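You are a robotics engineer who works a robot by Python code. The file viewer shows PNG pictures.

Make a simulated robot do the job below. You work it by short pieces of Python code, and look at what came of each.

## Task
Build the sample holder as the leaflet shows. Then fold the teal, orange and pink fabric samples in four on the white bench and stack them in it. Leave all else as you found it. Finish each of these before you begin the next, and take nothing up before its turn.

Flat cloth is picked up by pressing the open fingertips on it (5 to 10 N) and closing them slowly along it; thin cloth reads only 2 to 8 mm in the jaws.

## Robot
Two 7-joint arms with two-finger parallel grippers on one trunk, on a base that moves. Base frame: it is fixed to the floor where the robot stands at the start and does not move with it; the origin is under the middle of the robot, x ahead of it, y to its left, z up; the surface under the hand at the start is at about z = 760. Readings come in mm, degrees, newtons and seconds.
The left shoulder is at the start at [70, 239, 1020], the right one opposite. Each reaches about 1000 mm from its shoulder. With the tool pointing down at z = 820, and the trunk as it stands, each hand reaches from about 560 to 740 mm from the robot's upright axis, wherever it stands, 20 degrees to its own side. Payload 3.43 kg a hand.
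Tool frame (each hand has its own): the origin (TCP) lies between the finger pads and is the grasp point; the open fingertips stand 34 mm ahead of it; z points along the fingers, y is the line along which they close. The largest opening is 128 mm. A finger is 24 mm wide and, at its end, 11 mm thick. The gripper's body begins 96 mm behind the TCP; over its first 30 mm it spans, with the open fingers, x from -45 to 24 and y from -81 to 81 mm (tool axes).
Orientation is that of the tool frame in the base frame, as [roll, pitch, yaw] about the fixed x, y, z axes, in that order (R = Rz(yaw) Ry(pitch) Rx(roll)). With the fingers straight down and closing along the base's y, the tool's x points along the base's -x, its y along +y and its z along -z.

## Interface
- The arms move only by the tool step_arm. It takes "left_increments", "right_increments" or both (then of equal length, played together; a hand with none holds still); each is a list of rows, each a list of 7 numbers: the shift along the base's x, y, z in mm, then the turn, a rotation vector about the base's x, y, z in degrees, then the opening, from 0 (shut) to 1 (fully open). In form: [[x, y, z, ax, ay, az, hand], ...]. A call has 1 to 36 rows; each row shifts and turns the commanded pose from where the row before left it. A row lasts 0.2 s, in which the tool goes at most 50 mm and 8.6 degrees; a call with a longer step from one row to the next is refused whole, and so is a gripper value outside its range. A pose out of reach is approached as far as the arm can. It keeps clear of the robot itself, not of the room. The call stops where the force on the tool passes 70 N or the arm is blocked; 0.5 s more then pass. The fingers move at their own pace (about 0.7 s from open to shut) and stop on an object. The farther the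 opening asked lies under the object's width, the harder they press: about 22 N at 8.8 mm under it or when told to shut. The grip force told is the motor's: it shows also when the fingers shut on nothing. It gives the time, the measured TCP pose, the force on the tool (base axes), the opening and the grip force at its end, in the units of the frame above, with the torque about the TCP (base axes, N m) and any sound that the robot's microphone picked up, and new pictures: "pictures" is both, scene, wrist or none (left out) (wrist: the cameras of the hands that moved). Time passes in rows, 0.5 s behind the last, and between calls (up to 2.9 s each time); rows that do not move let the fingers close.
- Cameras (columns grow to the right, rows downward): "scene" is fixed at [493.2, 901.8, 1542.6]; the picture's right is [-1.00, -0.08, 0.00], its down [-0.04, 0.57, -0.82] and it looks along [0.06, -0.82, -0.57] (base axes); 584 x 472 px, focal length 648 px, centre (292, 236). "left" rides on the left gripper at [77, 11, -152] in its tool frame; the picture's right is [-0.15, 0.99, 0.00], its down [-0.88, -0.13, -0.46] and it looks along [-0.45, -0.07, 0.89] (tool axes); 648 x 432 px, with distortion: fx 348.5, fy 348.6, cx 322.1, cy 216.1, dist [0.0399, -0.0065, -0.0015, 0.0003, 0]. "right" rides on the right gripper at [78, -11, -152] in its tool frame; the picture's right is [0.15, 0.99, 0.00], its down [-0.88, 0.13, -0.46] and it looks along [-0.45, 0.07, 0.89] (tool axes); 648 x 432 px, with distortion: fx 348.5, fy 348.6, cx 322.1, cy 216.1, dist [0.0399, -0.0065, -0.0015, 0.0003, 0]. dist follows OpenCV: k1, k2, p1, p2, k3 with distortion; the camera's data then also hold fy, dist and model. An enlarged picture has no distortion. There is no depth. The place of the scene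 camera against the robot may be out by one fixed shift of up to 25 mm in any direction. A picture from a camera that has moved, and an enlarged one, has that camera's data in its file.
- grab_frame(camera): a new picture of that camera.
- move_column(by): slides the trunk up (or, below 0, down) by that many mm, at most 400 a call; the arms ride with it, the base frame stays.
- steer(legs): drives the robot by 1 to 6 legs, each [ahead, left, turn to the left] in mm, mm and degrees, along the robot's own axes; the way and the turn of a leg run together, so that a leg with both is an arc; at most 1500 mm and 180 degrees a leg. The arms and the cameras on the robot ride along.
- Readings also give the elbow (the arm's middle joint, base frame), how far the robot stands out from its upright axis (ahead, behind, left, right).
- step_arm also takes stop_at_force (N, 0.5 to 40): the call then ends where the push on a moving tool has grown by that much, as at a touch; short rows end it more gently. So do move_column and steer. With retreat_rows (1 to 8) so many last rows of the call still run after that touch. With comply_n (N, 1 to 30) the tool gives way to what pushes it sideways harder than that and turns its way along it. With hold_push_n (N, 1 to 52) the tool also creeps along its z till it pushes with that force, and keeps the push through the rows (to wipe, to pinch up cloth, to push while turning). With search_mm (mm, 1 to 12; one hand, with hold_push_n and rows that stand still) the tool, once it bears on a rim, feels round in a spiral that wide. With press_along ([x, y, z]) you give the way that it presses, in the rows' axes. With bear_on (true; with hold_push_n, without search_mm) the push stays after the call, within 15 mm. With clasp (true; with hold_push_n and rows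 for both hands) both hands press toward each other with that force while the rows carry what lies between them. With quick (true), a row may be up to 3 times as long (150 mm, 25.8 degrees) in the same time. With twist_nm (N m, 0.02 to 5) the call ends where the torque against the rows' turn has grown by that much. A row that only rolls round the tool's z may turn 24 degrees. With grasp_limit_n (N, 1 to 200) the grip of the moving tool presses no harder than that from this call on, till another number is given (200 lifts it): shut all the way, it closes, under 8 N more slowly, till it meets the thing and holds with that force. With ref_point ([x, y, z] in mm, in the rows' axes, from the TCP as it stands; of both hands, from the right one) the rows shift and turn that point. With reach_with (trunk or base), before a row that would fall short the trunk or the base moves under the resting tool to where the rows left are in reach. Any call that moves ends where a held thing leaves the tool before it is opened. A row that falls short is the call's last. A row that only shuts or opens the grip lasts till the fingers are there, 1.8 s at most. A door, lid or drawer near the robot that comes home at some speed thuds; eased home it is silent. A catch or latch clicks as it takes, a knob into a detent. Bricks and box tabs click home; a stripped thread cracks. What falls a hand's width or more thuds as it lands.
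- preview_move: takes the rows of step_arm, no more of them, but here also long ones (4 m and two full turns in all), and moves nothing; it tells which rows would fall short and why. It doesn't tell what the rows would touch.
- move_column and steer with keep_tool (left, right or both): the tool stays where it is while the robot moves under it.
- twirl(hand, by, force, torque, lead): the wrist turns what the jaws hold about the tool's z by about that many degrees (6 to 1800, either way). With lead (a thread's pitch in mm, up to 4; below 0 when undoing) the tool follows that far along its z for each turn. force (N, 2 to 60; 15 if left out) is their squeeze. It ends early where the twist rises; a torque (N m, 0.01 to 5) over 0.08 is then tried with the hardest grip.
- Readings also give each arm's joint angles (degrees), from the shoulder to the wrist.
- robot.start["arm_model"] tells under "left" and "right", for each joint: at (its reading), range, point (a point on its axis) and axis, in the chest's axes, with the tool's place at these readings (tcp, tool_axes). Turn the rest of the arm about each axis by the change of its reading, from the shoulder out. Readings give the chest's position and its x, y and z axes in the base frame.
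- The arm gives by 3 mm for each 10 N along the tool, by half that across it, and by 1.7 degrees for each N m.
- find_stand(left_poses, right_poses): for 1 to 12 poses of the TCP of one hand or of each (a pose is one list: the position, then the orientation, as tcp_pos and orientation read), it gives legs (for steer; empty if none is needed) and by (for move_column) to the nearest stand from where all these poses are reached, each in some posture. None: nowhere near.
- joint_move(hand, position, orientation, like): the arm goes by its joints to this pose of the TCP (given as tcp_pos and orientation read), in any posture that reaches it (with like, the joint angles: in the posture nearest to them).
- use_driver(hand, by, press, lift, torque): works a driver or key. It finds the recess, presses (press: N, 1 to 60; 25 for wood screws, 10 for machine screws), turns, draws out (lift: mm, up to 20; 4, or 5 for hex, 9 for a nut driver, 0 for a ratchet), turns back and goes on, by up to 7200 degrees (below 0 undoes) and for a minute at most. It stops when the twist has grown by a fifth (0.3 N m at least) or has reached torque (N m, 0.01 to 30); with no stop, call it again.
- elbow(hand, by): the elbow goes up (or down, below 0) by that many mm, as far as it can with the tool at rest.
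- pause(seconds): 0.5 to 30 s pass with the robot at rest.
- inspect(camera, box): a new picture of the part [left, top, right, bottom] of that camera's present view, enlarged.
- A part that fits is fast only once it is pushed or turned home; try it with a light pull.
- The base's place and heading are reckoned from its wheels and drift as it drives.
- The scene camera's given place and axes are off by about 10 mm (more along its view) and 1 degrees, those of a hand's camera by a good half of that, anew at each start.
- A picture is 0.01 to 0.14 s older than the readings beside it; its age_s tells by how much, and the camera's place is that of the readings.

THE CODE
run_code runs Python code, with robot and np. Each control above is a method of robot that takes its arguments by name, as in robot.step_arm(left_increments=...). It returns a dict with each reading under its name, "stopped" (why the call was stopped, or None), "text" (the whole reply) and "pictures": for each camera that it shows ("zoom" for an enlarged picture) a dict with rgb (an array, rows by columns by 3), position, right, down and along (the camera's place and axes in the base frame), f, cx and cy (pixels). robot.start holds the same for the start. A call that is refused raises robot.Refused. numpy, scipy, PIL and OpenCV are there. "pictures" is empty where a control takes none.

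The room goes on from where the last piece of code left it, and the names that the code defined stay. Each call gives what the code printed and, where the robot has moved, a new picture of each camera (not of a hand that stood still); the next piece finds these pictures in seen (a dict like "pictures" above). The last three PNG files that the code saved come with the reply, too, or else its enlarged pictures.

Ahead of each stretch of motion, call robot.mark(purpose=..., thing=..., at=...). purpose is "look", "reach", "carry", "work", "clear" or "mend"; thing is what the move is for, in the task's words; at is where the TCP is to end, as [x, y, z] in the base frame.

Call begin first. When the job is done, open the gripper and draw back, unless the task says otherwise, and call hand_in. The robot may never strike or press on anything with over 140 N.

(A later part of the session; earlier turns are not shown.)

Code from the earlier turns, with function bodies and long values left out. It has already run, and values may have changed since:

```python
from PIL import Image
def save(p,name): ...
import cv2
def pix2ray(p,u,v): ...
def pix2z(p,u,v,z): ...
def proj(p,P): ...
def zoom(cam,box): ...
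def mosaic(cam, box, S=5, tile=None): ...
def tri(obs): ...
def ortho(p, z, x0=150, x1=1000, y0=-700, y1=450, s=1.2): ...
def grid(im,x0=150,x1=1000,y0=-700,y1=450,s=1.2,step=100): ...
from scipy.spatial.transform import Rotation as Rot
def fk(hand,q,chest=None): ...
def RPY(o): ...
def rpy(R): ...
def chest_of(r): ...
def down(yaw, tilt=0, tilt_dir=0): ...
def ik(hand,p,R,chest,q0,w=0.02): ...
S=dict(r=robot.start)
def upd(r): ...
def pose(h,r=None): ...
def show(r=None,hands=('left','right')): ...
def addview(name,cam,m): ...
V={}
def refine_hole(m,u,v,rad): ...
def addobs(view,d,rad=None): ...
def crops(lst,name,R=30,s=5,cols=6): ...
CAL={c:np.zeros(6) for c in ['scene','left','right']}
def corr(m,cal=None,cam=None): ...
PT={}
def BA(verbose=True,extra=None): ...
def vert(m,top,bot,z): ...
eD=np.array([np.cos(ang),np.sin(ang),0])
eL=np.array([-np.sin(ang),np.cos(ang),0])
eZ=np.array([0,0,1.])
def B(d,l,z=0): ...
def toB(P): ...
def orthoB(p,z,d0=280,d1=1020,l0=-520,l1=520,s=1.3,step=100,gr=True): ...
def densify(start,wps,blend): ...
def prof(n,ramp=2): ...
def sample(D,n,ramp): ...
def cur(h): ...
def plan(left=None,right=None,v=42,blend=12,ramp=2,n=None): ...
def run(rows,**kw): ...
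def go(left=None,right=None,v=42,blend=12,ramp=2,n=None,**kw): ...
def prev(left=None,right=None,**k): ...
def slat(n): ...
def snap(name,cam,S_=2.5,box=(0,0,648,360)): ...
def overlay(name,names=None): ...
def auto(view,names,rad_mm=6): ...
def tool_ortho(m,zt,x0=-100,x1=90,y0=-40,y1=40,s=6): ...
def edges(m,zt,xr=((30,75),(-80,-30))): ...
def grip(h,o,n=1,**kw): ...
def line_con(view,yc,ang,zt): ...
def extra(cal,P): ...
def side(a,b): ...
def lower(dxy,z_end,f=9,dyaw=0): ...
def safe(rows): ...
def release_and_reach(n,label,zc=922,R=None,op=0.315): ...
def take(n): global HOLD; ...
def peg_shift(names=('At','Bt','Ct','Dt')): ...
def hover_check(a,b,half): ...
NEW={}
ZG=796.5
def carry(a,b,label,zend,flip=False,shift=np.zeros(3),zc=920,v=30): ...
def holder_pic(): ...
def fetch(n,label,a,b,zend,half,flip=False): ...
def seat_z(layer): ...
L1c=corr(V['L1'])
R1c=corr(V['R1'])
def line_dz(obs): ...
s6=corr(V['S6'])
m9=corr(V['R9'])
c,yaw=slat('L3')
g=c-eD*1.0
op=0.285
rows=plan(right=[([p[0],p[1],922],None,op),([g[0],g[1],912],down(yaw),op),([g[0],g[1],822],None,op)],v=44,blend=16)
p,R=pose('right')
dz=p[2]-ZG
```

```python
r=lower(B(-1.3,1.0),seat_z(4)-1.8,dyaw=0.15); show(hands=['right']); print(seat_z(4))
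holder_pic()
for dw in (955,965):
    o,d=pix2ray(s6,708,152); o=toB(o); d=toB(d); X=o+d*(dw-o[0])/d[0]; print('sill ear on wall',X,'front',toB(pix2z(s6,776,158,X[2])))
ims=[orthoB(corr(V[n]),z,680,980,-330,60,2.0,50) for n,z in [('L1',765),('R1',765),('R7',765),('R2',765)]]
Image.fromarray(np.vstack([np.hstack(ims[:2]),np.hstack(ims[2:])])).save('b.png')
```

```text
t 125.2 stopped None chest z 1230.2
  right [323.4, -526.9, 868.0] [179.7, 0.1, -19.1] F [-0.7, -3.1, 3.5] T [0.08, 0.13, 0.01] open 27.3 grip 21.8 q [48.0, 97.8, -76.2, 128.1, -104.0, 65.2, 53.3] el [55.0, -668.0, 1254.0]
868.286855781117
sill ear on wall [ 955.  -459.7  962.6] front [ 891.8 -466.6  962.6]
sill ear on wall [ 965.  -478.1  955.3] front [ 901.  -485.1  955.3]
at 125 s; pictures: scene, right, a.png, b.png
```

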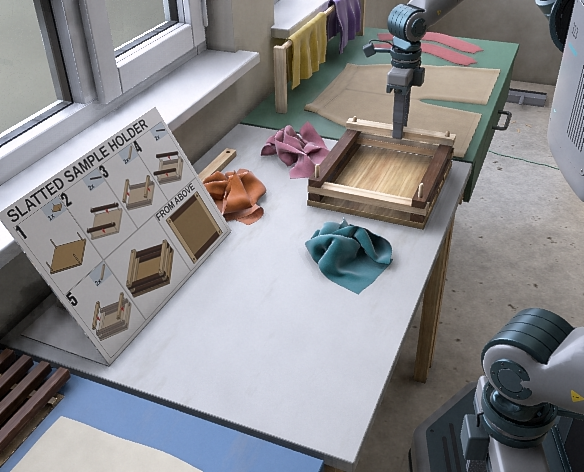

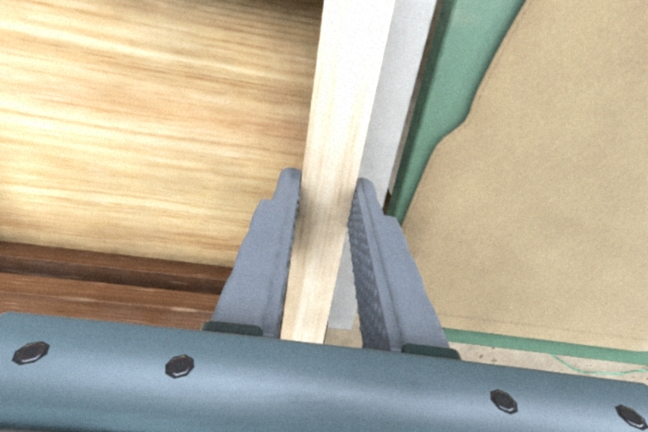

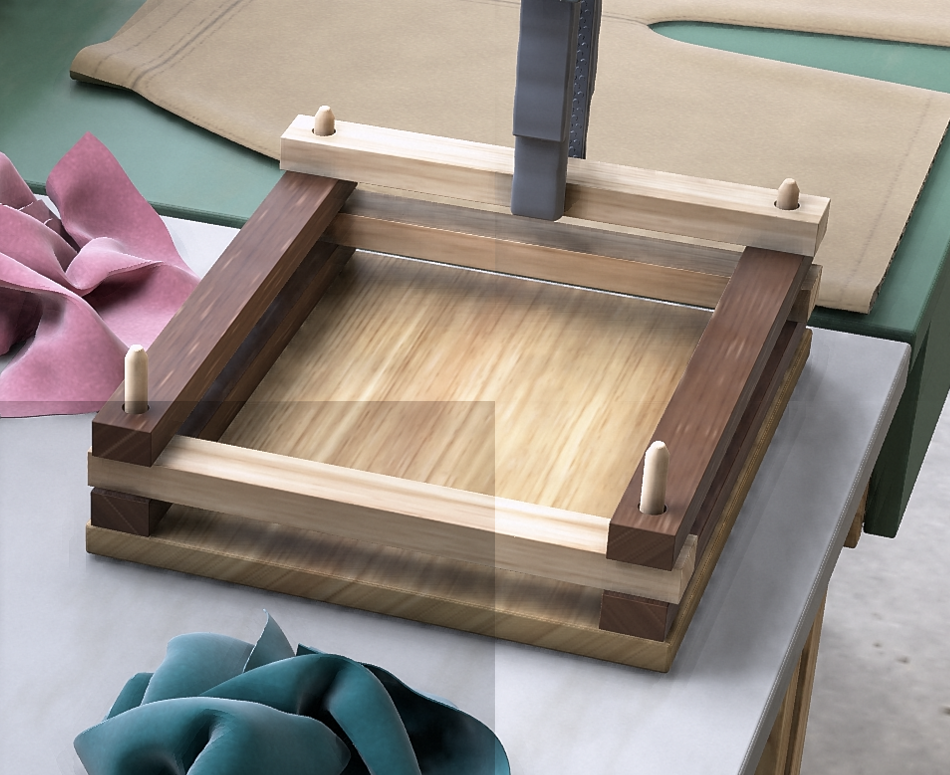

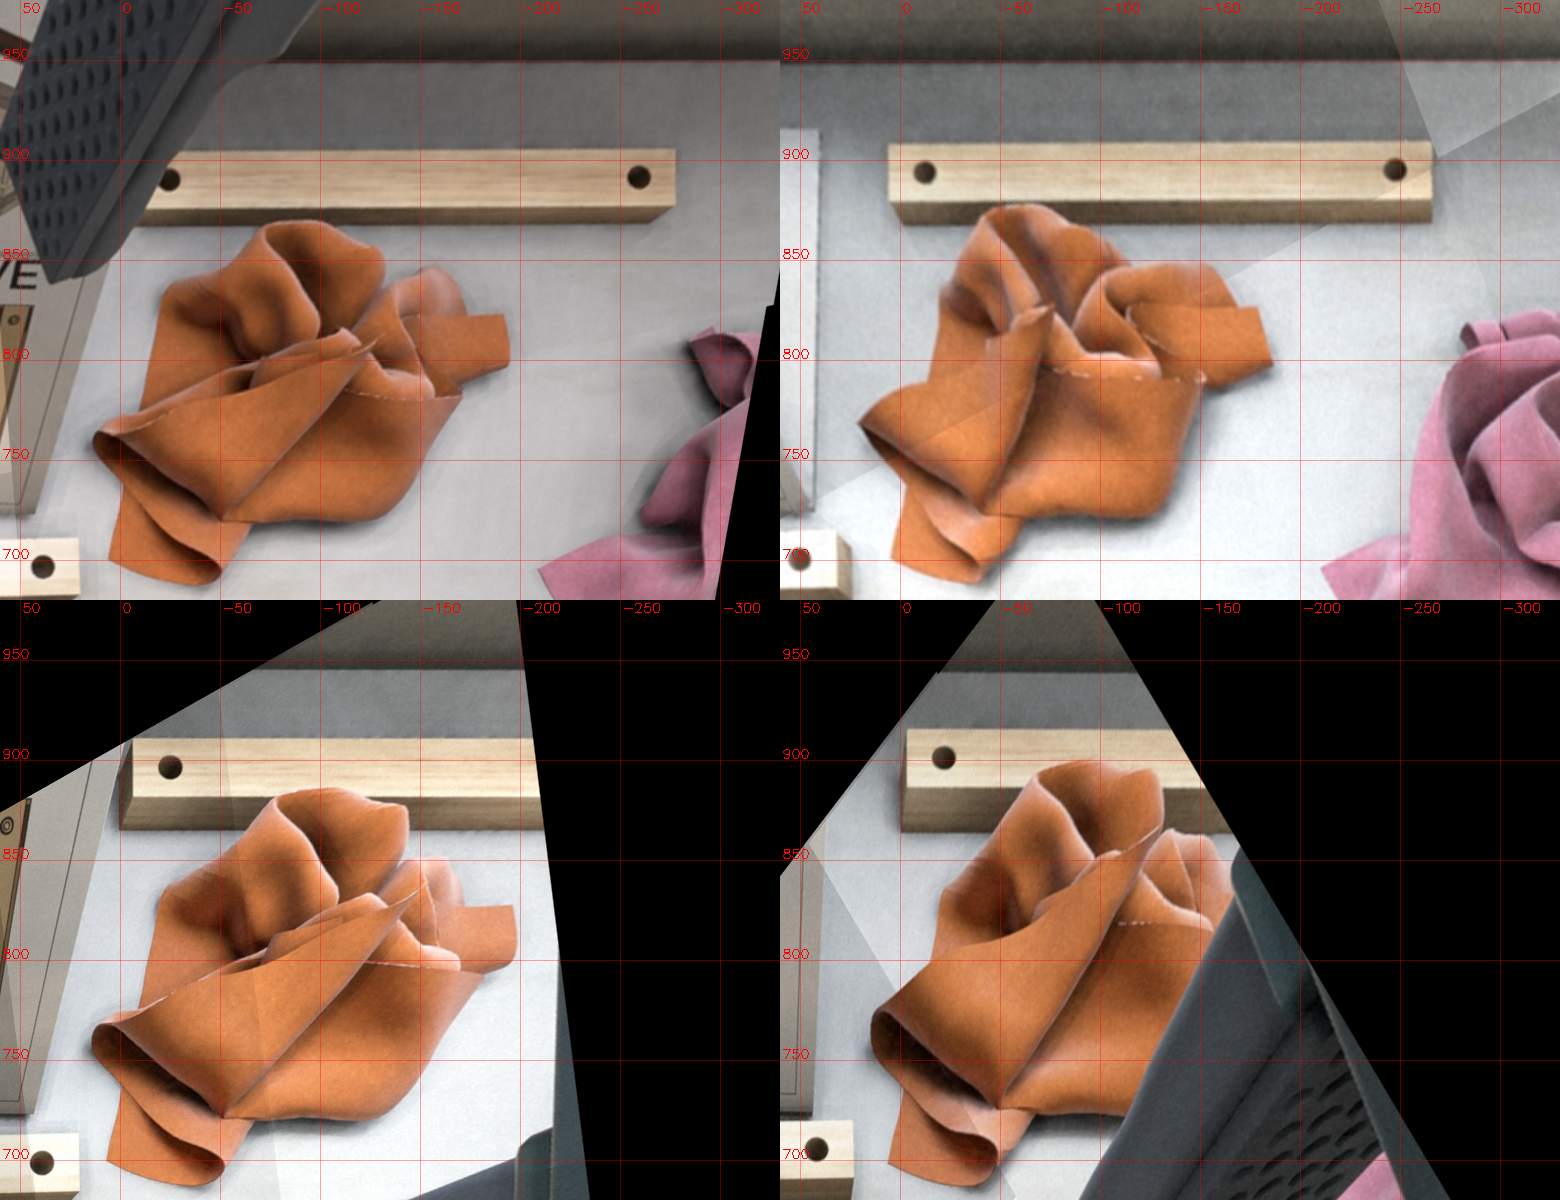

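```python
def hsv(m): return cv2.cvtColor(np.asarray(m['rgb']).astype('uint8'),cv2.COLOR_RGB2HSV)
def cmask(m,c):
    H,S_,V_=[hsv(m)[...,i].astype(int) for i in range(3)]
    if c=='orange': k=(H>=3)&(H<=16)&(S_>105)
    if c=='pink': k=((H>=150)|(H<=1))&(S_>45)
    if c=='teal': k=(H>=84)&(H<=101)&(S_>60)
    k=cv2.morphologyEx(k.astype('uint8'),cv2.MORPH_CLOSE,np.ones((9,9),np.uint8)); return k>0
def carve(c,views,d0,d1,l0,l1,occ={}):
    D,L,Z=np.meshgrid(np.arange(d0,d1,3.),np.arange(l0,l1,3.),np.arange(763,860,3.),indexing='ij'); P=D[...,None]*eD+L[...,None]*eL+Z[...,None]*eZ; keep=np.ones(D.shape,bool)
    for v in views:
        m=corr(V[v]); k=cmask(m,c).astype('uint8')
        for poly in occ.get(v,[]): cv2.fillPoly(k,[np.array(poly,np.int32)],1)
        uv=np.round(proj(m,P)).astype(int); ins=(uv[...,0]>25)&(uv[...,0]<k.shape[1]-25)&(uv[...,1]>14)&(uv[...,1]<k.shape[0])
        keep&=~ins|(k[np.clip(uv[...,1],0,k.shape[0]-1),np.clip(uv[...,0],0,k.shape[1]-1)]>0)
    return np.stack([D[keep],L[keep],Z[keep]],1)
body=[(0,770),(1620,915),(1620,960),(0,960)]
occ=dict(S1=[[(0,0),(35,0),(330,486),(0,850)]],R1=[body,[(490,380),(528,385),(528,495),(290,810),(0,800),(0,720)]],R7=[body,[(770,425),(870,425),(1000,880),(660,840)]],R2=[body,[(950,450),(1000,455),(1290,900),(1010,900)]],R10=[body,[(700,415),(935,440),(1150,900),(500,840)]])
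CO=carve('orange',['S1','L1','R1','R7','R2','R10'],670,880,-220,40,occ); CP=carve('pink',['S1','L1','R1','R10'],620,850,-460,-190,occ)
print(len(CO),CO.min(0),CO.max(0),len(CP),CP.min(0),CP.max(0))
for l in range(-200,-40,15):
    s=CO[np.abs(CO[:,1]-l)<4]; 
    if len(s): print(l,'max d',s[:,0].max(),'max z behind 815:',s[s[:,0]>815][:,2].max() if (s[:,0]>815).any() else None,'max z',s[:,2].max())
from scipy.spatial import cKDTree
tree=cKDTree(np.vstack([CO,CP]))
def boxpts(x0,x1,y0,y1,z0,z1,st=8):
    g=np.stack(np.meshgrid(*[np.linspace(a,b,max(2,int(abs(b-a)/st)+1)) for a,b in [(x0,x1),(y0,y1),(z0,z1)]]),-1).reshape(-1,3)
    return g[np.isin(g[:,0],[x0,x1])|np.isin(g[:,1],[y0,y1])|np.isin(g[:,2],[z0,z1])]
def gripper_pts(op,hand='right'):
    s=-1 if hand=='right' else 1
    G=[boxpts(-12,12,g*op/2,g*(op/2+11),-6,34,6) for g in (1,-1)]+[boxpts(-12,12,g*op/2,g*(op/2+16),-96,-6) for g in (1,-1)]
    G+=[boxpts(-24,24,-66,66,-147,-96),boxpts(-47,-24,-35,35,-152,-100),boxpts(60,102,s*11-17,s*11+17,-182,-138)]
    th=np.linspace(0,2*np.pi,24); G+=[np.c_[r*np.cos(th),r*np.sin(th),np.full(24,z)] for z,r in [(-150,40),(-165,42),(-180,42),(-200,50),(-220,55),(-240,55),(-260,55),(-280,45)]]
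    return np.vstack(G)
def clear(Pb):
    dd=890-Pb[:,0]; dz=np.maximum(926-Pb[:,2],Pb[:,2]-965); sill=np.where((dd>0)&(dz>0),np.hypot(dd,dz),np.maximum(dd,dz))
    return sill.min(),(953-Pb[:,0]).min(),tree.query(Pb)[0].min()
cL4,yL4=slat('L4')
def L4pose(th,ph,ps,off,op=40):
    ax=down(yL4)[:,0]; R=down(yL4); R=Rot.from_rotvec(R[:,1]*np.radians(ph)).as_matrix()@R
    R=Rot.from_rotvec(-ax*np.radians(th)).as_matrix()@R; R=Rot.from_rotvec(eZ*np.radians(ps)).as_matrix()@R
    tips=np.array([[x,y,34] for x in (-12,12) for y in (-op/2-8,op/2+8)])@R.T; low=tips[np.argmin(tips[:,2])]
    cen=R@np.array([-6*np.sign(ph)*min(1,abs(ph)/30),0,27]); p=cL4+ax*off-cen; p[2]=762-low[2]
    return p,R
p,R=L4pose(10,45,-10,0); print(toB(p),toB(R.T))
GP=gripper_pts(42); res=[]
for th in range(0,23,2):
    for ph in range(0,61,5):
        for ps in (0,-5,-10,-14):
            for off in (0,-15):
                p,R=L4pose(th,ph,ps,off); res.append((th,ph,ps,off,*clear(toB(GP@R.T+p))))
res=np.array(res); ok=res[(res[:,4]>8)&(res[:,5]>8)]
for th in range(0,23,2):
    s=ok[ok[:,0]==th]; s=s[np.argsort(s[:,1]-s[:,2]*1.5-np.minimum(s[:,6],8)*2)][:3]
    if len(s): print(s)
```

```text
35942 [ 682. -184.  763.] [874.  14. 859.] 71607 [ 620. -460.  763.] [ 848. -214.  859.]
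-185 max d 805.0 max z behind 815: None max z 775.0
-170 max d 826.0 max z behind 815: 769.0 max z 784.0
-155 max d 838.0 max z behind 815: 769.0 max z 793.0
-140 max d 835.0 max z behind 815: 787.0 max z 805.0
-125 max d 847.0 max z behind 815: 793.0 max z 811.0
-110 max d 853.0 max z behind 815: 802.0 max z 820.0
-95 max d 865.0 max z behind 815: 814.0 max z 832.0
-80 max d 874.0 max z behind 815: 820.0 max z 844.0
-65 max d 865.0 max z behind 815: 823.0 max z 850.0
-50 max d 844.0 max z behind 815: 817.0 max z 859.0
[ 875.9 -147.5  798.9] [[-0.   0.7  0.7]
 [ 1.  -0.2  0.2]
 [ 0.2  0.7 -0.7]]
[[  0.   60.  -14.    0.    8.1  27.9   3.4]
 [  0.   60.  -14.  -15.    8.1  27.8   1.2]]
[[  2.   60.  -14.    0.   12.   30.9   3.9]
 [  2.   60.  -14.  -15.   11.9  30.8   1.5]]
[[  4.   50.  -14.  -15.    8.7  31.    9.1]
 [  4.   55.  -14.  -15.   11.   32.6   9. ]
 [  4.   50.  -14.    0.    8.9  31.1   4.9]]
[[  6.   50.  -14.  -15.   11.   34.6   9.2]
 [  6.   55.  -14.  -15.   16.4  36.    9.1]
 [  6.   50.  -14.    0.   11.   34.8   5. ]]
[[  8.   50.  -14.  -15.    8.4  37.    9.4]
 [  8.   55.  -14.  -15.   18.9  37.4   9.3]
 [  8.   50.  -14.    0.    8.4  37.1   5.2]]
[[ 10.   55.  -10.  -15.   12.2  34.4  10.3]
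 [ 10.   55.  -10.    0.   12.3  34.5   5.3]
 [ 10.   55.  -14.  -15.   16.4  37.8   9.5]]
[[ 12.   55.  -10.  -15.   14.1  36.7  10.5]
 [ 12.   55.  -10.    0.   14.1  36.9   5.6]
 [ 12.   55.  -14.  -15.   14.1  37.7   9.2]]
[[ 14.   55.  -10.  -15.   11.9  37.4  10.7]
 [ 14.   55.  -10.    0.   11.9  37.5   6. ]
 [ 14.   55.  -14.  -15.   12.5  37.7   7.3]]
[[ 16.   55.   -5.  -15.    9.9  31.4  11.4]
 [ 16.   55.   -5.    0.    9.9  31.6   7. ]
 [ 16.   55.  -10.  -15.    9.9  37.4   9.9]]
[[ 18.   55.   -5.  -15.    8.2  34.   11.4]
 [ 18.   55.   -5.    0.    8.2  34.1   7.3]
 [ 18.   50.  -14.  -15.   11.1  37.8  10.6]]
[[ 20.   50.  -10.  -15.    8.   37.5  10.6]
 [ 20.   45.  -14.  -15.   10.   38.   10.6]
 [ 20.   50.  -10.    0.    8.1  37.6   6.5]]
[[ 22.   45.  -10.  -15.    8.4  37.7  10.7]
 [ 22.   40.  -14.  -15.   10.2  38.3  10.8]
 [ 22.   45.  -10.    0.    8.5  37.8   5.8]]
at 125 s; pictures: none, as the robot has not moved
```

```python
CO2=CO[CO[:,0]<=853]; CP2=CP[CP[:,0]<=820]; tree=cKDTree(np.vstack([CO2,CP2]))
SP=boxpts(-133,133,-14,14,0,18,7)
def slatpts(c,ps):
    Rz=Rot.from_rotvec(eZ*np.radians(yL4+ps)).as_matrix(); return toB(SP@Rz.T+B(c[0],c[1],762))
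def gpose(c,ps,off,ph,th=0,op=40):
    R=down(yL4+ps); ax=R[:,0].copy(); R=Rot.from_rotvec(R[:,1]*np.radians(ph)).as_matrix()@R; R=Rot.from_rotvec(-ax*np.radians(th)).as_matrix()@R
    tips=np.array([[x,y,34] for x in (-12,12) for y in (-op/2-8,op/2+8)])@R.T; low=tips[np.argmin(tips[:,2])]
    p=B(c[0],c[1])+ax*off-R@np.array([0,0,27]); p[2]=762.3-low[2]; return p,R
GP=gripper_pts(40); res=[]
for ps in range(-20,-50,-4):
    for cd in range(848,880,4):
        for cl in range(-220,-150,6):
            s=slatpts((cd,cl),ps); cc=tree.query(s)[0].min(); w=951-s[:,0].max()
            if cc<2 or w<4: continue
            for off in (-20,-35,-50,-65,-80):
                for ph in (0,15,25):
                    p,R=gpose((cd,cl),ps,off,ph); res.append((ps,cd,cl,off,ph,cc,w,*clear(toB(GP@R.T+p))))
res=np.array(res); ok=res[(res[:,7]>12)&(res[:,9]>3)]
for off in (-20,-35,-50,-65,-80):
    for ph in (0,15,25):
        s=ok[(ok[:,3]==off)&(ok[:,4]==ph)]
        if len(s): print(s[np.argsort(-np.minimum(s[:,7],25)-s[:,5]*.5)][:2])
print(toB(cL4),yL4)
```

```text
[[ -32.   860.  -160.   -50.    25.     2.7    9.4   22.7   78.8    3.3]
 [ -32.   864.  -160.   -50.    25.     2.6    5.4   19.    74.8    3.7]]
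[[ -36.   852.  -166.   -65.    15.     2.3   10.2   31.3   90.2    6. ]
 [ -32.   852.  -160.   -65.    15.     2.2   17.4   24.1   83.3    3.8]]
[[ -32.   864.  -154.   -65.    25.     7.7    5.4   26.4   82.6    5.3]
 [ -32.   856.  -160.   -65.    25.     2.9   13.4   34.1   90.6    6.1]]
[[ -36.   852.  -166.   -80.     0.     2.3   10.2   16.9   79.9   21.2]
 [ -36.   856.  -160.   -80.     0.     2.8    6.2   12.9   75.9   14.1]]
[[ -32.   856.  -160.   -80.    15.     2.9   13.4   27.9   87.2   16.6]
 [ -36.   856.  -160.   -80.    15.     2.8    6.2   36.    94.9   12.8]]
[[ -32.   864.  -154.   -80.    25.     7.7    5.4   34.    90.5   11.4]
 [ -28.   864.  -154.   -80.    25.     7.7   13.    24.7   81.5   15.7]]
[ 882.4 -133.6  779.8] 70.93146666495352
at 125 s; pictures: none, as the robot has not moved
```

```python
def path_clear(rows,h='right',op=None):
    p,R,_=cur(h); out=[]
    for r in rows[h]:
        p=p+r[:3]; R=Rot.from_rotvec(np.radians(r[3:6])).as_matrix()@R
        out.append(clear(toB(gripper_pts(op or r[6]*128,h)@R.T+p)))
    return np.array(out).min(0)
yD=yL4-90
Rp=down(yD+180,30,yD); axL=down(yL4)[:,0]
con=cL4-axL*65; con[2]=777.0; pP=con-Rp@np.array([12,0,34.])
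p,R0=pose('right'); mid=B(790,-215,960); Rm=down(yD+180,20,yD)
W=[([p[0],p[1],925],None,.315),(B(640,-300,965),down(yD+90,8,yD),.5),(mid,Rm,.62)]
rows=plan(right=W,v=44,blend=14); print(len(rows['right']),safe(rows),path_clear(rows))
rows2=plan(right=W+[(pP+[0,0,25]-eD*12,Rp,None),(pP,None,None)],v=44,blend=14); print(len(rows2['right']),safe(rows2),path_clear(rows2))
```

```text
25 True [ 76.7 139.7  61.5]
31 True [23.  49.  41.8]
at 125 s; pictures: scene
```

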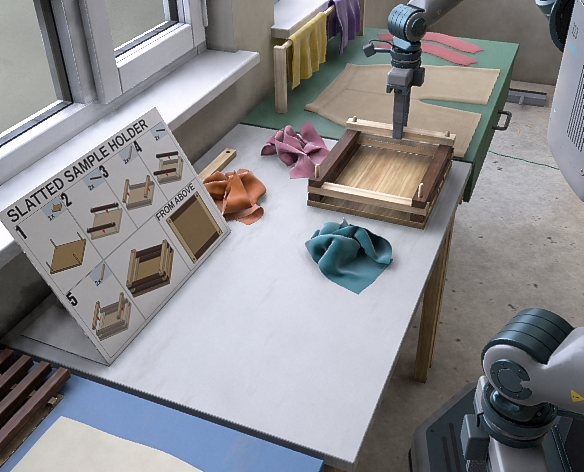

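```python
Rp=down(yD,40,yD); pP=con-Rp@np.array([-12,0,34.])
mid=B(790,-215,925); Rm=down(yD,32,yD)
W=[([p[0],p[1],925],None,.315),(B(640,-300,950),down(yD,14,yD),.5),(mid,Rm,.62)]
rows=plan(right=W,v=44,blend=14); print(len(rows['right']),safe(rows),path_clear(rows))
# the slide, as a rigid motion of the slat
def slide_pose(t,c1=(856,-158),ps=-32):
    Rz=Rot.from_rotvec(eZ*np.radians(ps*t)).as_matrix(); c=cL4+(B(*c1,cL4[2])-cL4)*t
    return c+Rz@(pP-cL4),Rz@Rp
W2=[(pP+[0,0,22]-eD*14,Rp,None),(pP,None,None)]+[(*slide_pose(t),None) for t in (.25,.5,.75,1)]
rows2=plan(right=W+W2,v=44,blend=5); print(len(rows2['right']),safe(rows2),path_clear(rows2))
for t in np.linspace(0,1,6):
    s=slatpts(toB(cL4)[:2]+(np.array([856,-158])-toB(cL4)[:2])*t,-32*t); pp,RR=slide_pose(t); print(t,tree.query(s)[0].min(),s[:,0].max(),np.round(clear(toB(gripper_pts(80)@RR.T+pp))))
```

```text
12 True [ 75.2 134.4  42.5]
19 True [36.8 53.6 20.2]
0.0 14.897167765890474 897.3875228064327 [35. 51. 39.]
0.2 13.135325797812799 904.8628453046839 [43. 59. 35.]
0.4 11.88579683544318 913.995338362569 [52. 66. 31.]
0.6000000000000001 9.869811669477308 922.6022985421477 [60. 74. 27.]
0.8 5.351639787655032 930.5106705016246 [68. 81. 25.]
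1.0 3.2472045854146963 937.556106215727 [75. 89. 20.]
at 125 s; pictures: scene
```

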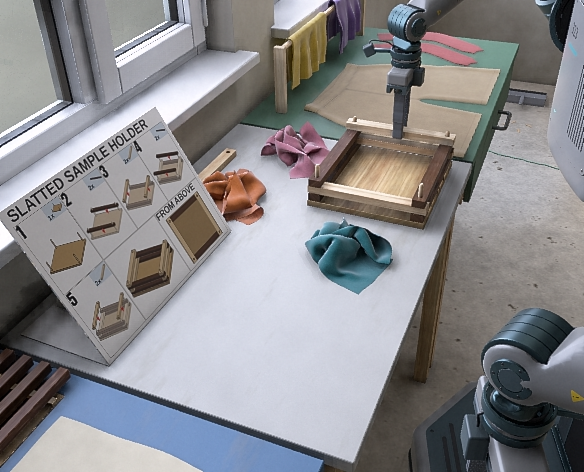

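```python
robot.mark(purpose='clear',thing='third light slat',at=[float(p[0]),float(p[1]),925]); grip('right',.315)
robot.mark(purpose='reach',thing='last light slat, under the window sill',at=[float(x) for x in pP])
go(right=W,v=44,blend=14); show(hands=['right'])
snap('R12','right'); Image.fromarray(overlay('R12',['L4r','L4l'])).save('a.png')
```

```text
t 129.5 stopped None chest z 1230.5
  right [673.8, -465.0, 923.4] [179.9, -32.1, -18.7] F [1.7, 1.5, -0.1] T [-0.23, 0.24, -0.23] open 79.2 grip 0.0 q [58.6, 62.7, -64.0, 104.0, -131.6, 73.8, 60.4] el [267.0, -607.0, 1127.0]
L4r 911.4 339.8; L4l 269.8 237.6;
at 130 s; pictures: scene, right, a.png
```

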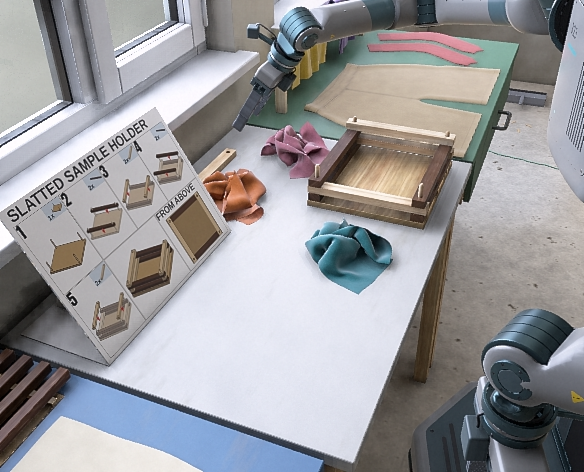

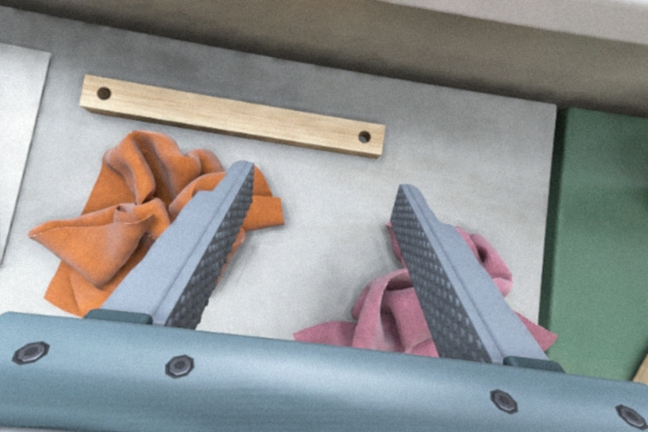

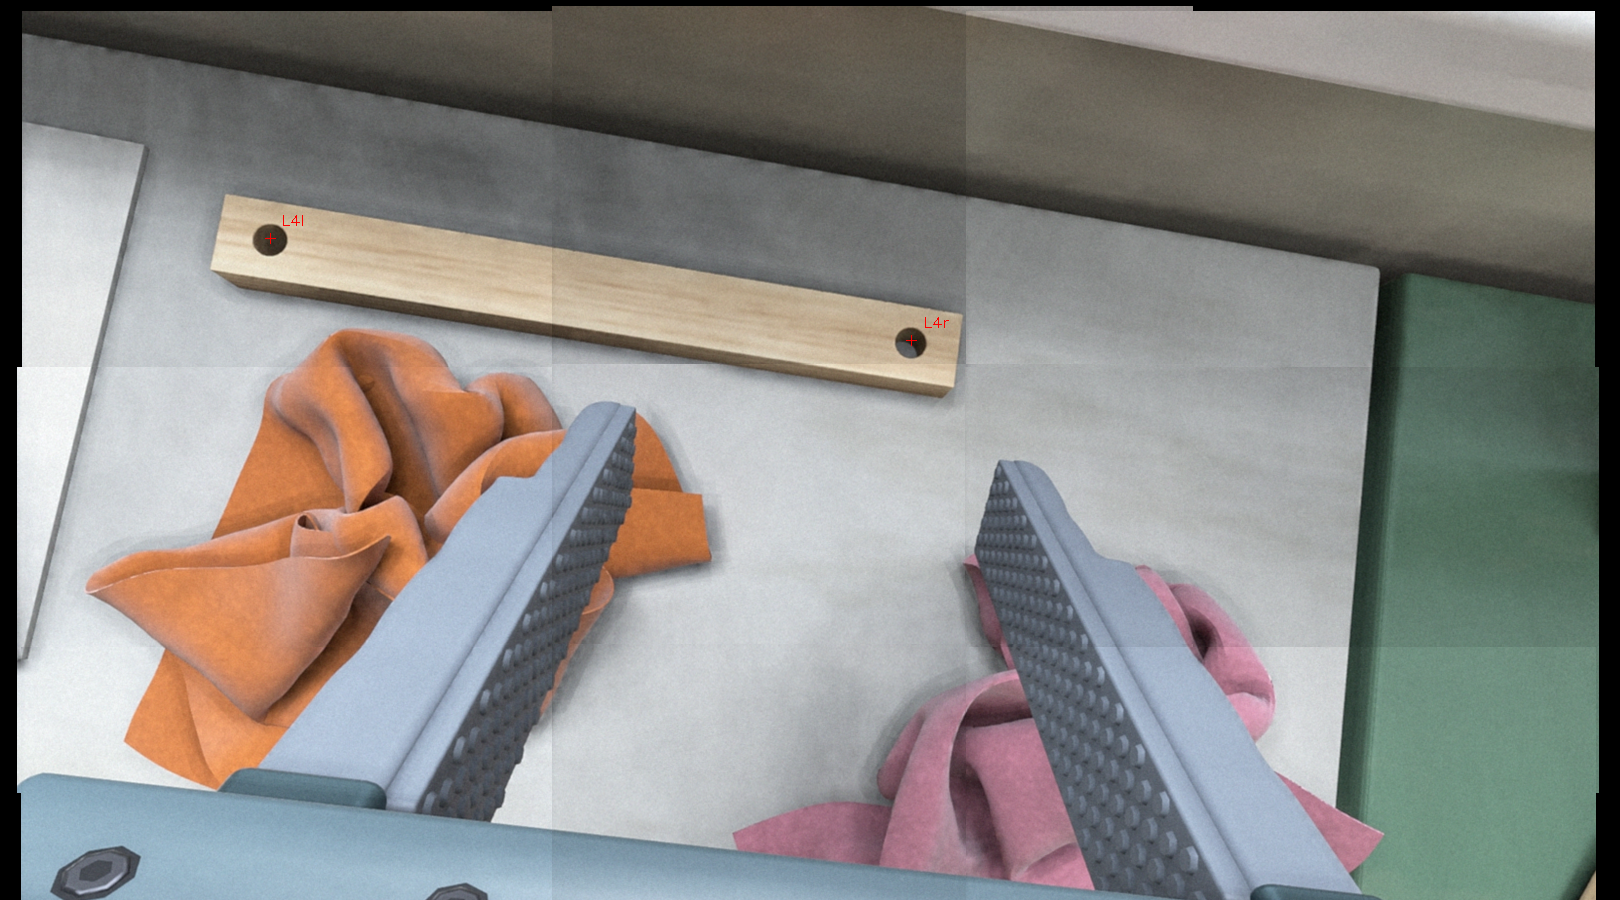

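```python
m12=corr(V['R12']); print(toB(m12['position']))
print('sill low edge',line_dz([(s6,779,186),(s6,512,396),(L1c,22,597),(L1c,300,640),(R1c,362,720),(R1c,680,842),(m12,930,7),(m12,1594,130)]))
print('sill low edge',line_dz([(s6,779,186),(s6,512,396),(m12,930,7),(m12,1594,130)]))
auto('R12',['L4r','L4l']); 
for k in ['D5r','D5l']: NEW[k]=PT.pop(k)
BA(verbose=False,extra=extra); cL4,yL4=slat('L4'); print(toB(cL4),yL4,CAL)
im=orthoB(corr(V['R12']),764,680,980,-400,60,2.5,50)
for c_,ps in [((856,-158),-32)]:
    Rz=Rot.from_rotvec(eZ*np.radians(yL4+ps)).as_matrix(); q=toB(np.array([[-133,-14,0],[133,-14,0],[133,14,0],[-133,14,0]])@Rz.T+B(*c_))
    cv2.polylines(im,[np.int32(np.c_[(60-q[:,1])*2.5,(980-q[:,0])*2.5])],True,(0,0,255),1)
Image.fromarray(im).save('a.png')
```

```text
[ 775.6 -201.  1089.2]
sill low edge (array([900.8, 928.4]), array([ 0.4, -0.3,  2.6,  0. , -0.5,  0.2, -1.5, -0.8]))
sill low edge (array([896.7, 931.8]), array([ 0.3, -0.3, -0.3,  0.4]))
L4r -1.2 2.7 11.5; L4l -0.2 2.0 12.1; 
[ 882.4 -133.5  778.5] 70.84309322251814 {'scene': array([ 10.1,   5.4, -17.5,  -0.5,   0. ,   1.3]), 'left': array([ 0.7, -1. , -1.2,  0.1,  0.1, -0.6]), 'right': array([-1. , -0.8,  5.7,  0. , -0.2, -0.2])}
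at 130 s; pictures: a.png
```

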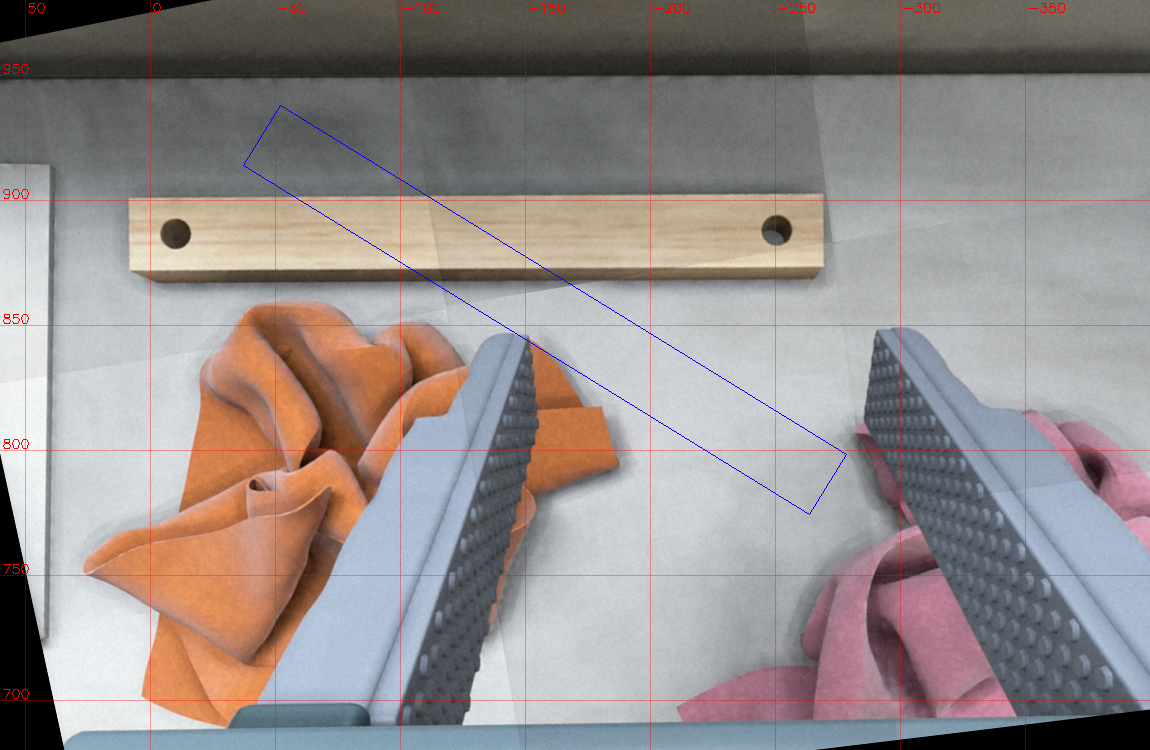

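```python
ZT=778.5
axL=down(yL4)[:,0]; con=cL4-axL*62; con[2]=777.0; Rp=down(yL4-90,40,yL4-90); pP=con-Rp@np.array([-12,0,34.])
go(right=[(pP+[0,0,40]-eD*20,Rp,None),(pP+[0,0,7],None,None)],v=36,blend=8); show(hands=['right'])
r=run({'right':np.array([[0,0,-2,0,0,0,.62]]*7)},stop_at_force=3.5); show(hands=['right']); print(pP)
snap('R13','right'); save(V['R13'],'a.png')
save(mosaic('scene',[190,120,290,200],7),'b.png')
```

```text
t 131.2 stopped None chest z 1230.4
  right [753.6, -475.2, 817.9] [179.9, -40.1, -19.2] F [1.5, 2.5, 0.5] T [-0.32, 0.25, -0.39] open 79.2 grip 0.1 q [52.7, 52.3, -67.1, 84.4, -146.5, 56.8, 62.2] el [305.0, -560.0, 1068.0]
t 132.8 stopped stopped in row 6 (right hand): the force on the tool changed by as much as was asked; the commanded pose now lies on the row's line, as far along as the tool got chest z 1230.4
  right [754.2, -474.4, 812.9] [180.0, -40.2, -19.3] F [0.6, -0.7, 0.1] T [0.07, 0.01, 0.05] open 79.2 grip 0.0 q [52.3, 52.0, -66.9, 83.9, -147.0, 56.3, 62.3] el [305.0, -558.0, 1065.0]
[ 754.9 -474.8  810.8]
at 133 s; pictures: scene, right, a.png, b.png
```

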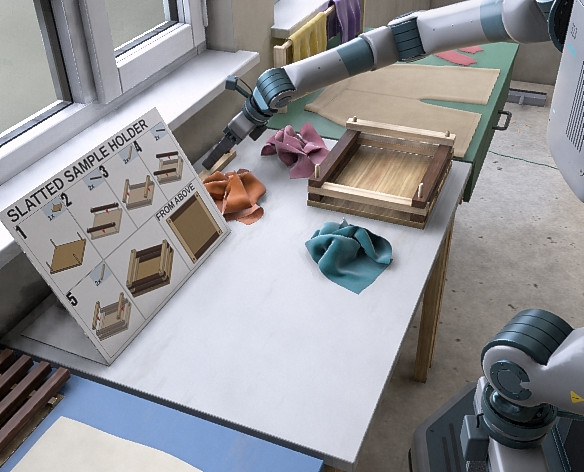

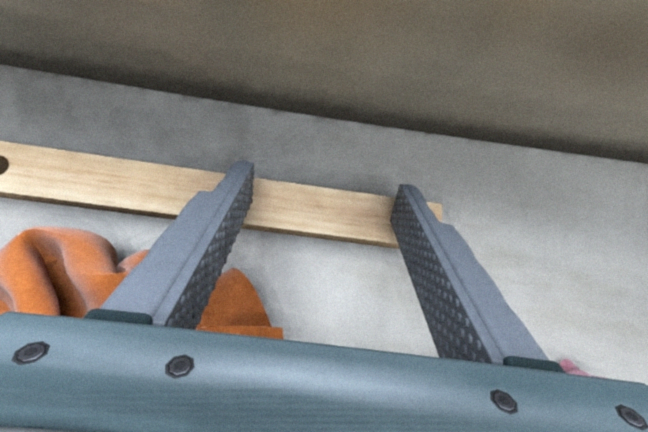

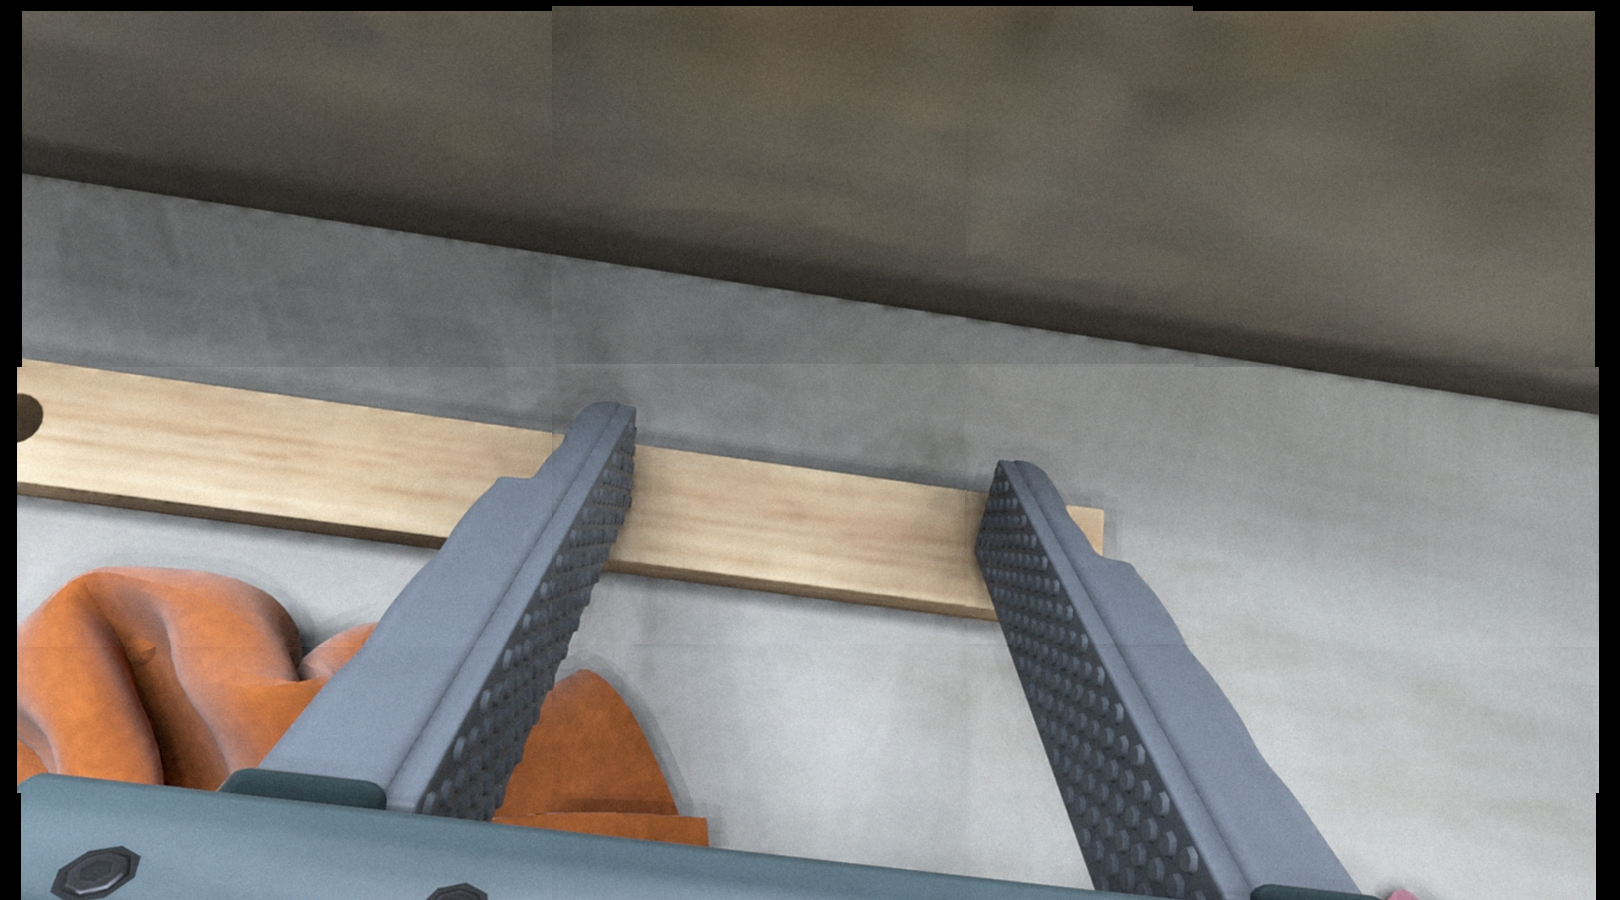

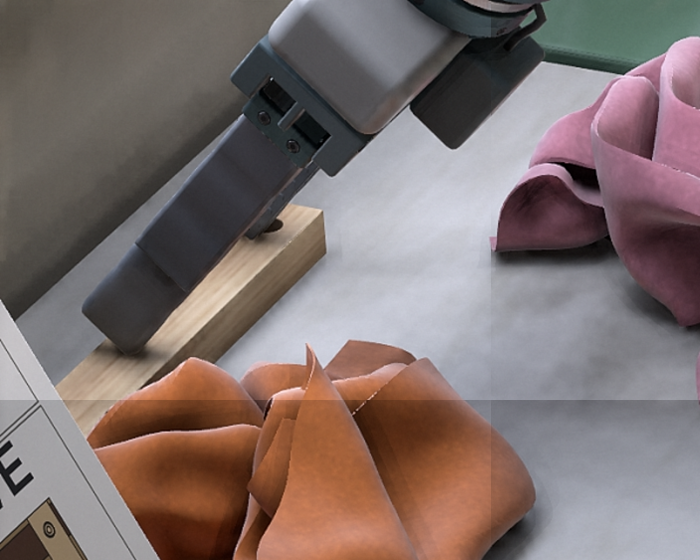

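```python
pP,Rp=pose('right')
def slide_pose(t,c1=(860,-156),ps=-32):
    Rz=Rot.from_rotvec(eZ*np.radians(ps*t)).as_matrix(); c=cL4+(B(*c1,cL4[2])-cL4)*t
    return c+Rz@(pP-cL4),Rz@Rp
rows=plan(right=[(*slide_pose(t),None) for t in (.25,.5,.75,1)],v=15,blend=3)
rows['right']=np.vstack([[[0,0,0,0,0,0,.62]]*3,rows['right']]); print(len(rows['right']))
robot.mark(purpose='work',thing='slide the last light slat out from under the sill',at=[float(x) for x in slide_pose(1)[0]])
run(rows,hold_push_n=6,press_along=[0,0,-1]); show(hands=['right']); print(slide_pose(1)[0])
snap('R14','right'); save(V['R14'],'a.png')
save(addview('S','scene',mosaic('scene',[190,120,290,200],7)),'b.png')
```

```text
16
t 136.6 stopped None chest z 1230.4
  right [703.8, -460.3, 811.9] [-178.7, -40.5, -52.0] F [3.2, 1.2, 5.7] T [0.19, -0.22, -0.05] open 79.8 grip 1.6 q [49.0, 45.8, -62.5, 89.4, -157.9, 85.2, 92.7] el [321.0, -526.0, 1032.0]
[ 702.  -462.4  812.9]
at 137 s; pictures: scene, right, a.png, b.png
```

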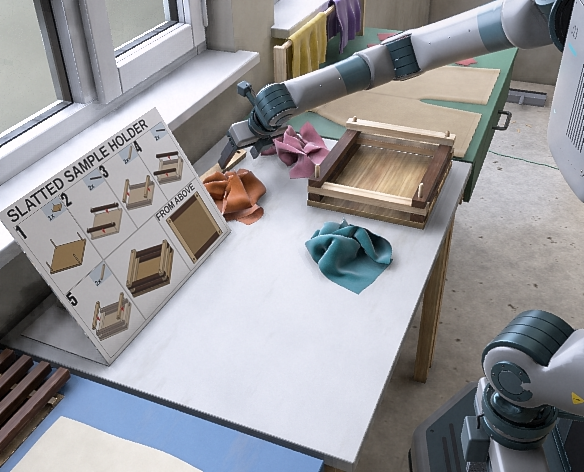

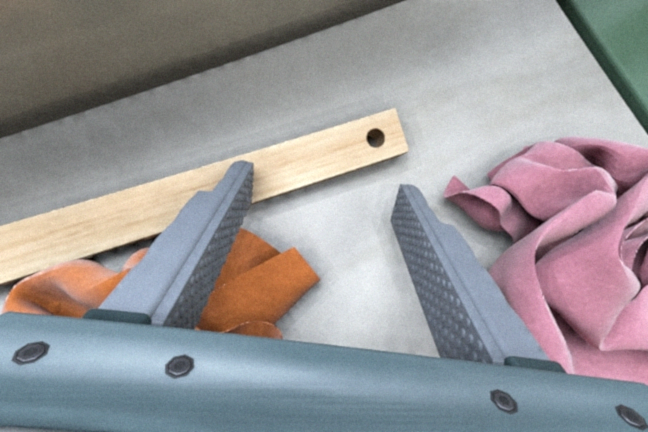

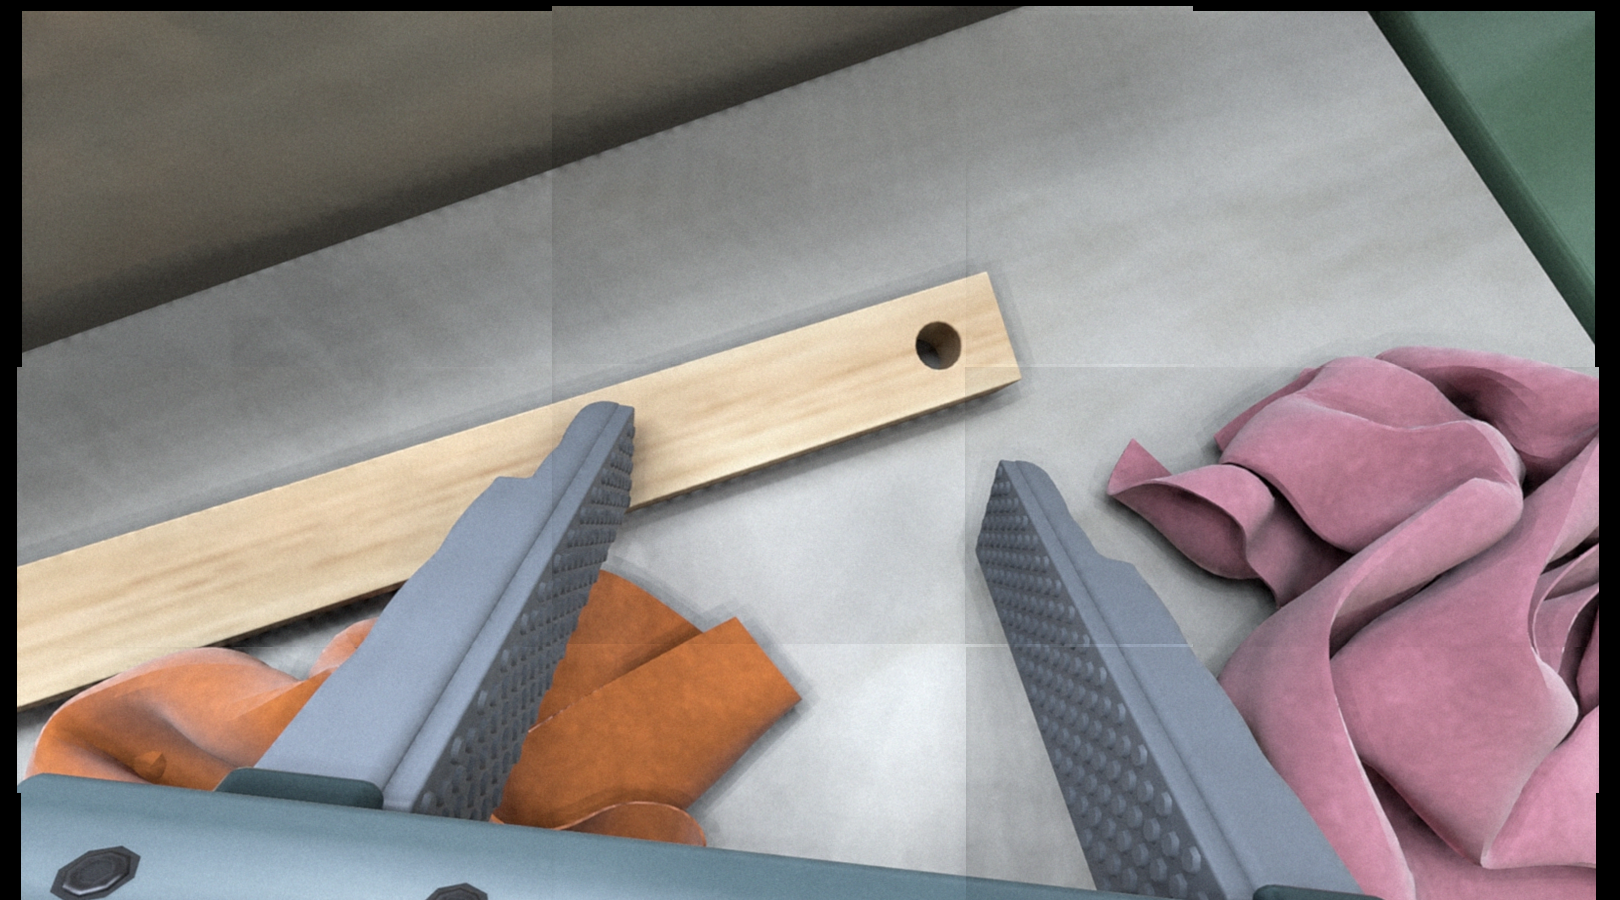

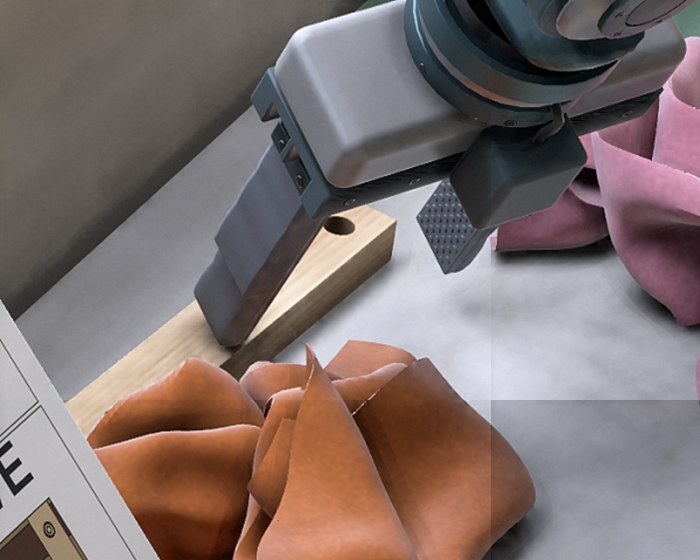

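```python
def slat_from(view,hole,e1,e2,rad):
    m=corr(V[view]); u,v,_=refine_hole(V[view],*hole,rad); h=pix2z(m,u,v,ZT); a=pix2z(m,*e1,ZT); b=pix2z(m,*e2,ZT); d=(b-a)/np.linalg.norm(b-a)
    PT['L5r']=h; PT['L5l']=h+d*229.8; c,y=slat('L5'); print('hole',toB(h),'left',toB(PT['L5l']),'centre',toB(c),'psi',y-70.5); return c,y
c5,y5=slat_from('R14',(938,345),(987,272),(18,567),21)
p,R=pose('right')
for s in (1,-1): print('finger',s,toB(p+R@np.array([-12,s*44,34])))
im=orthoB(corr(V['R14']),764,700,980,-360,0,3,50); Image.fromarray(im).save('a.png')
```

```text
hole [ 856.7 -254.1  778.5] left [875.4 -25.  778.5] centre [ 866.  -139.6  778.5] psi -4.666958426881848
finger 1 [ 805.3 -242.7  777.5]
finger -1 [ 851.5 -167.8  779. ]
at 137 s; pictures: a.png
```

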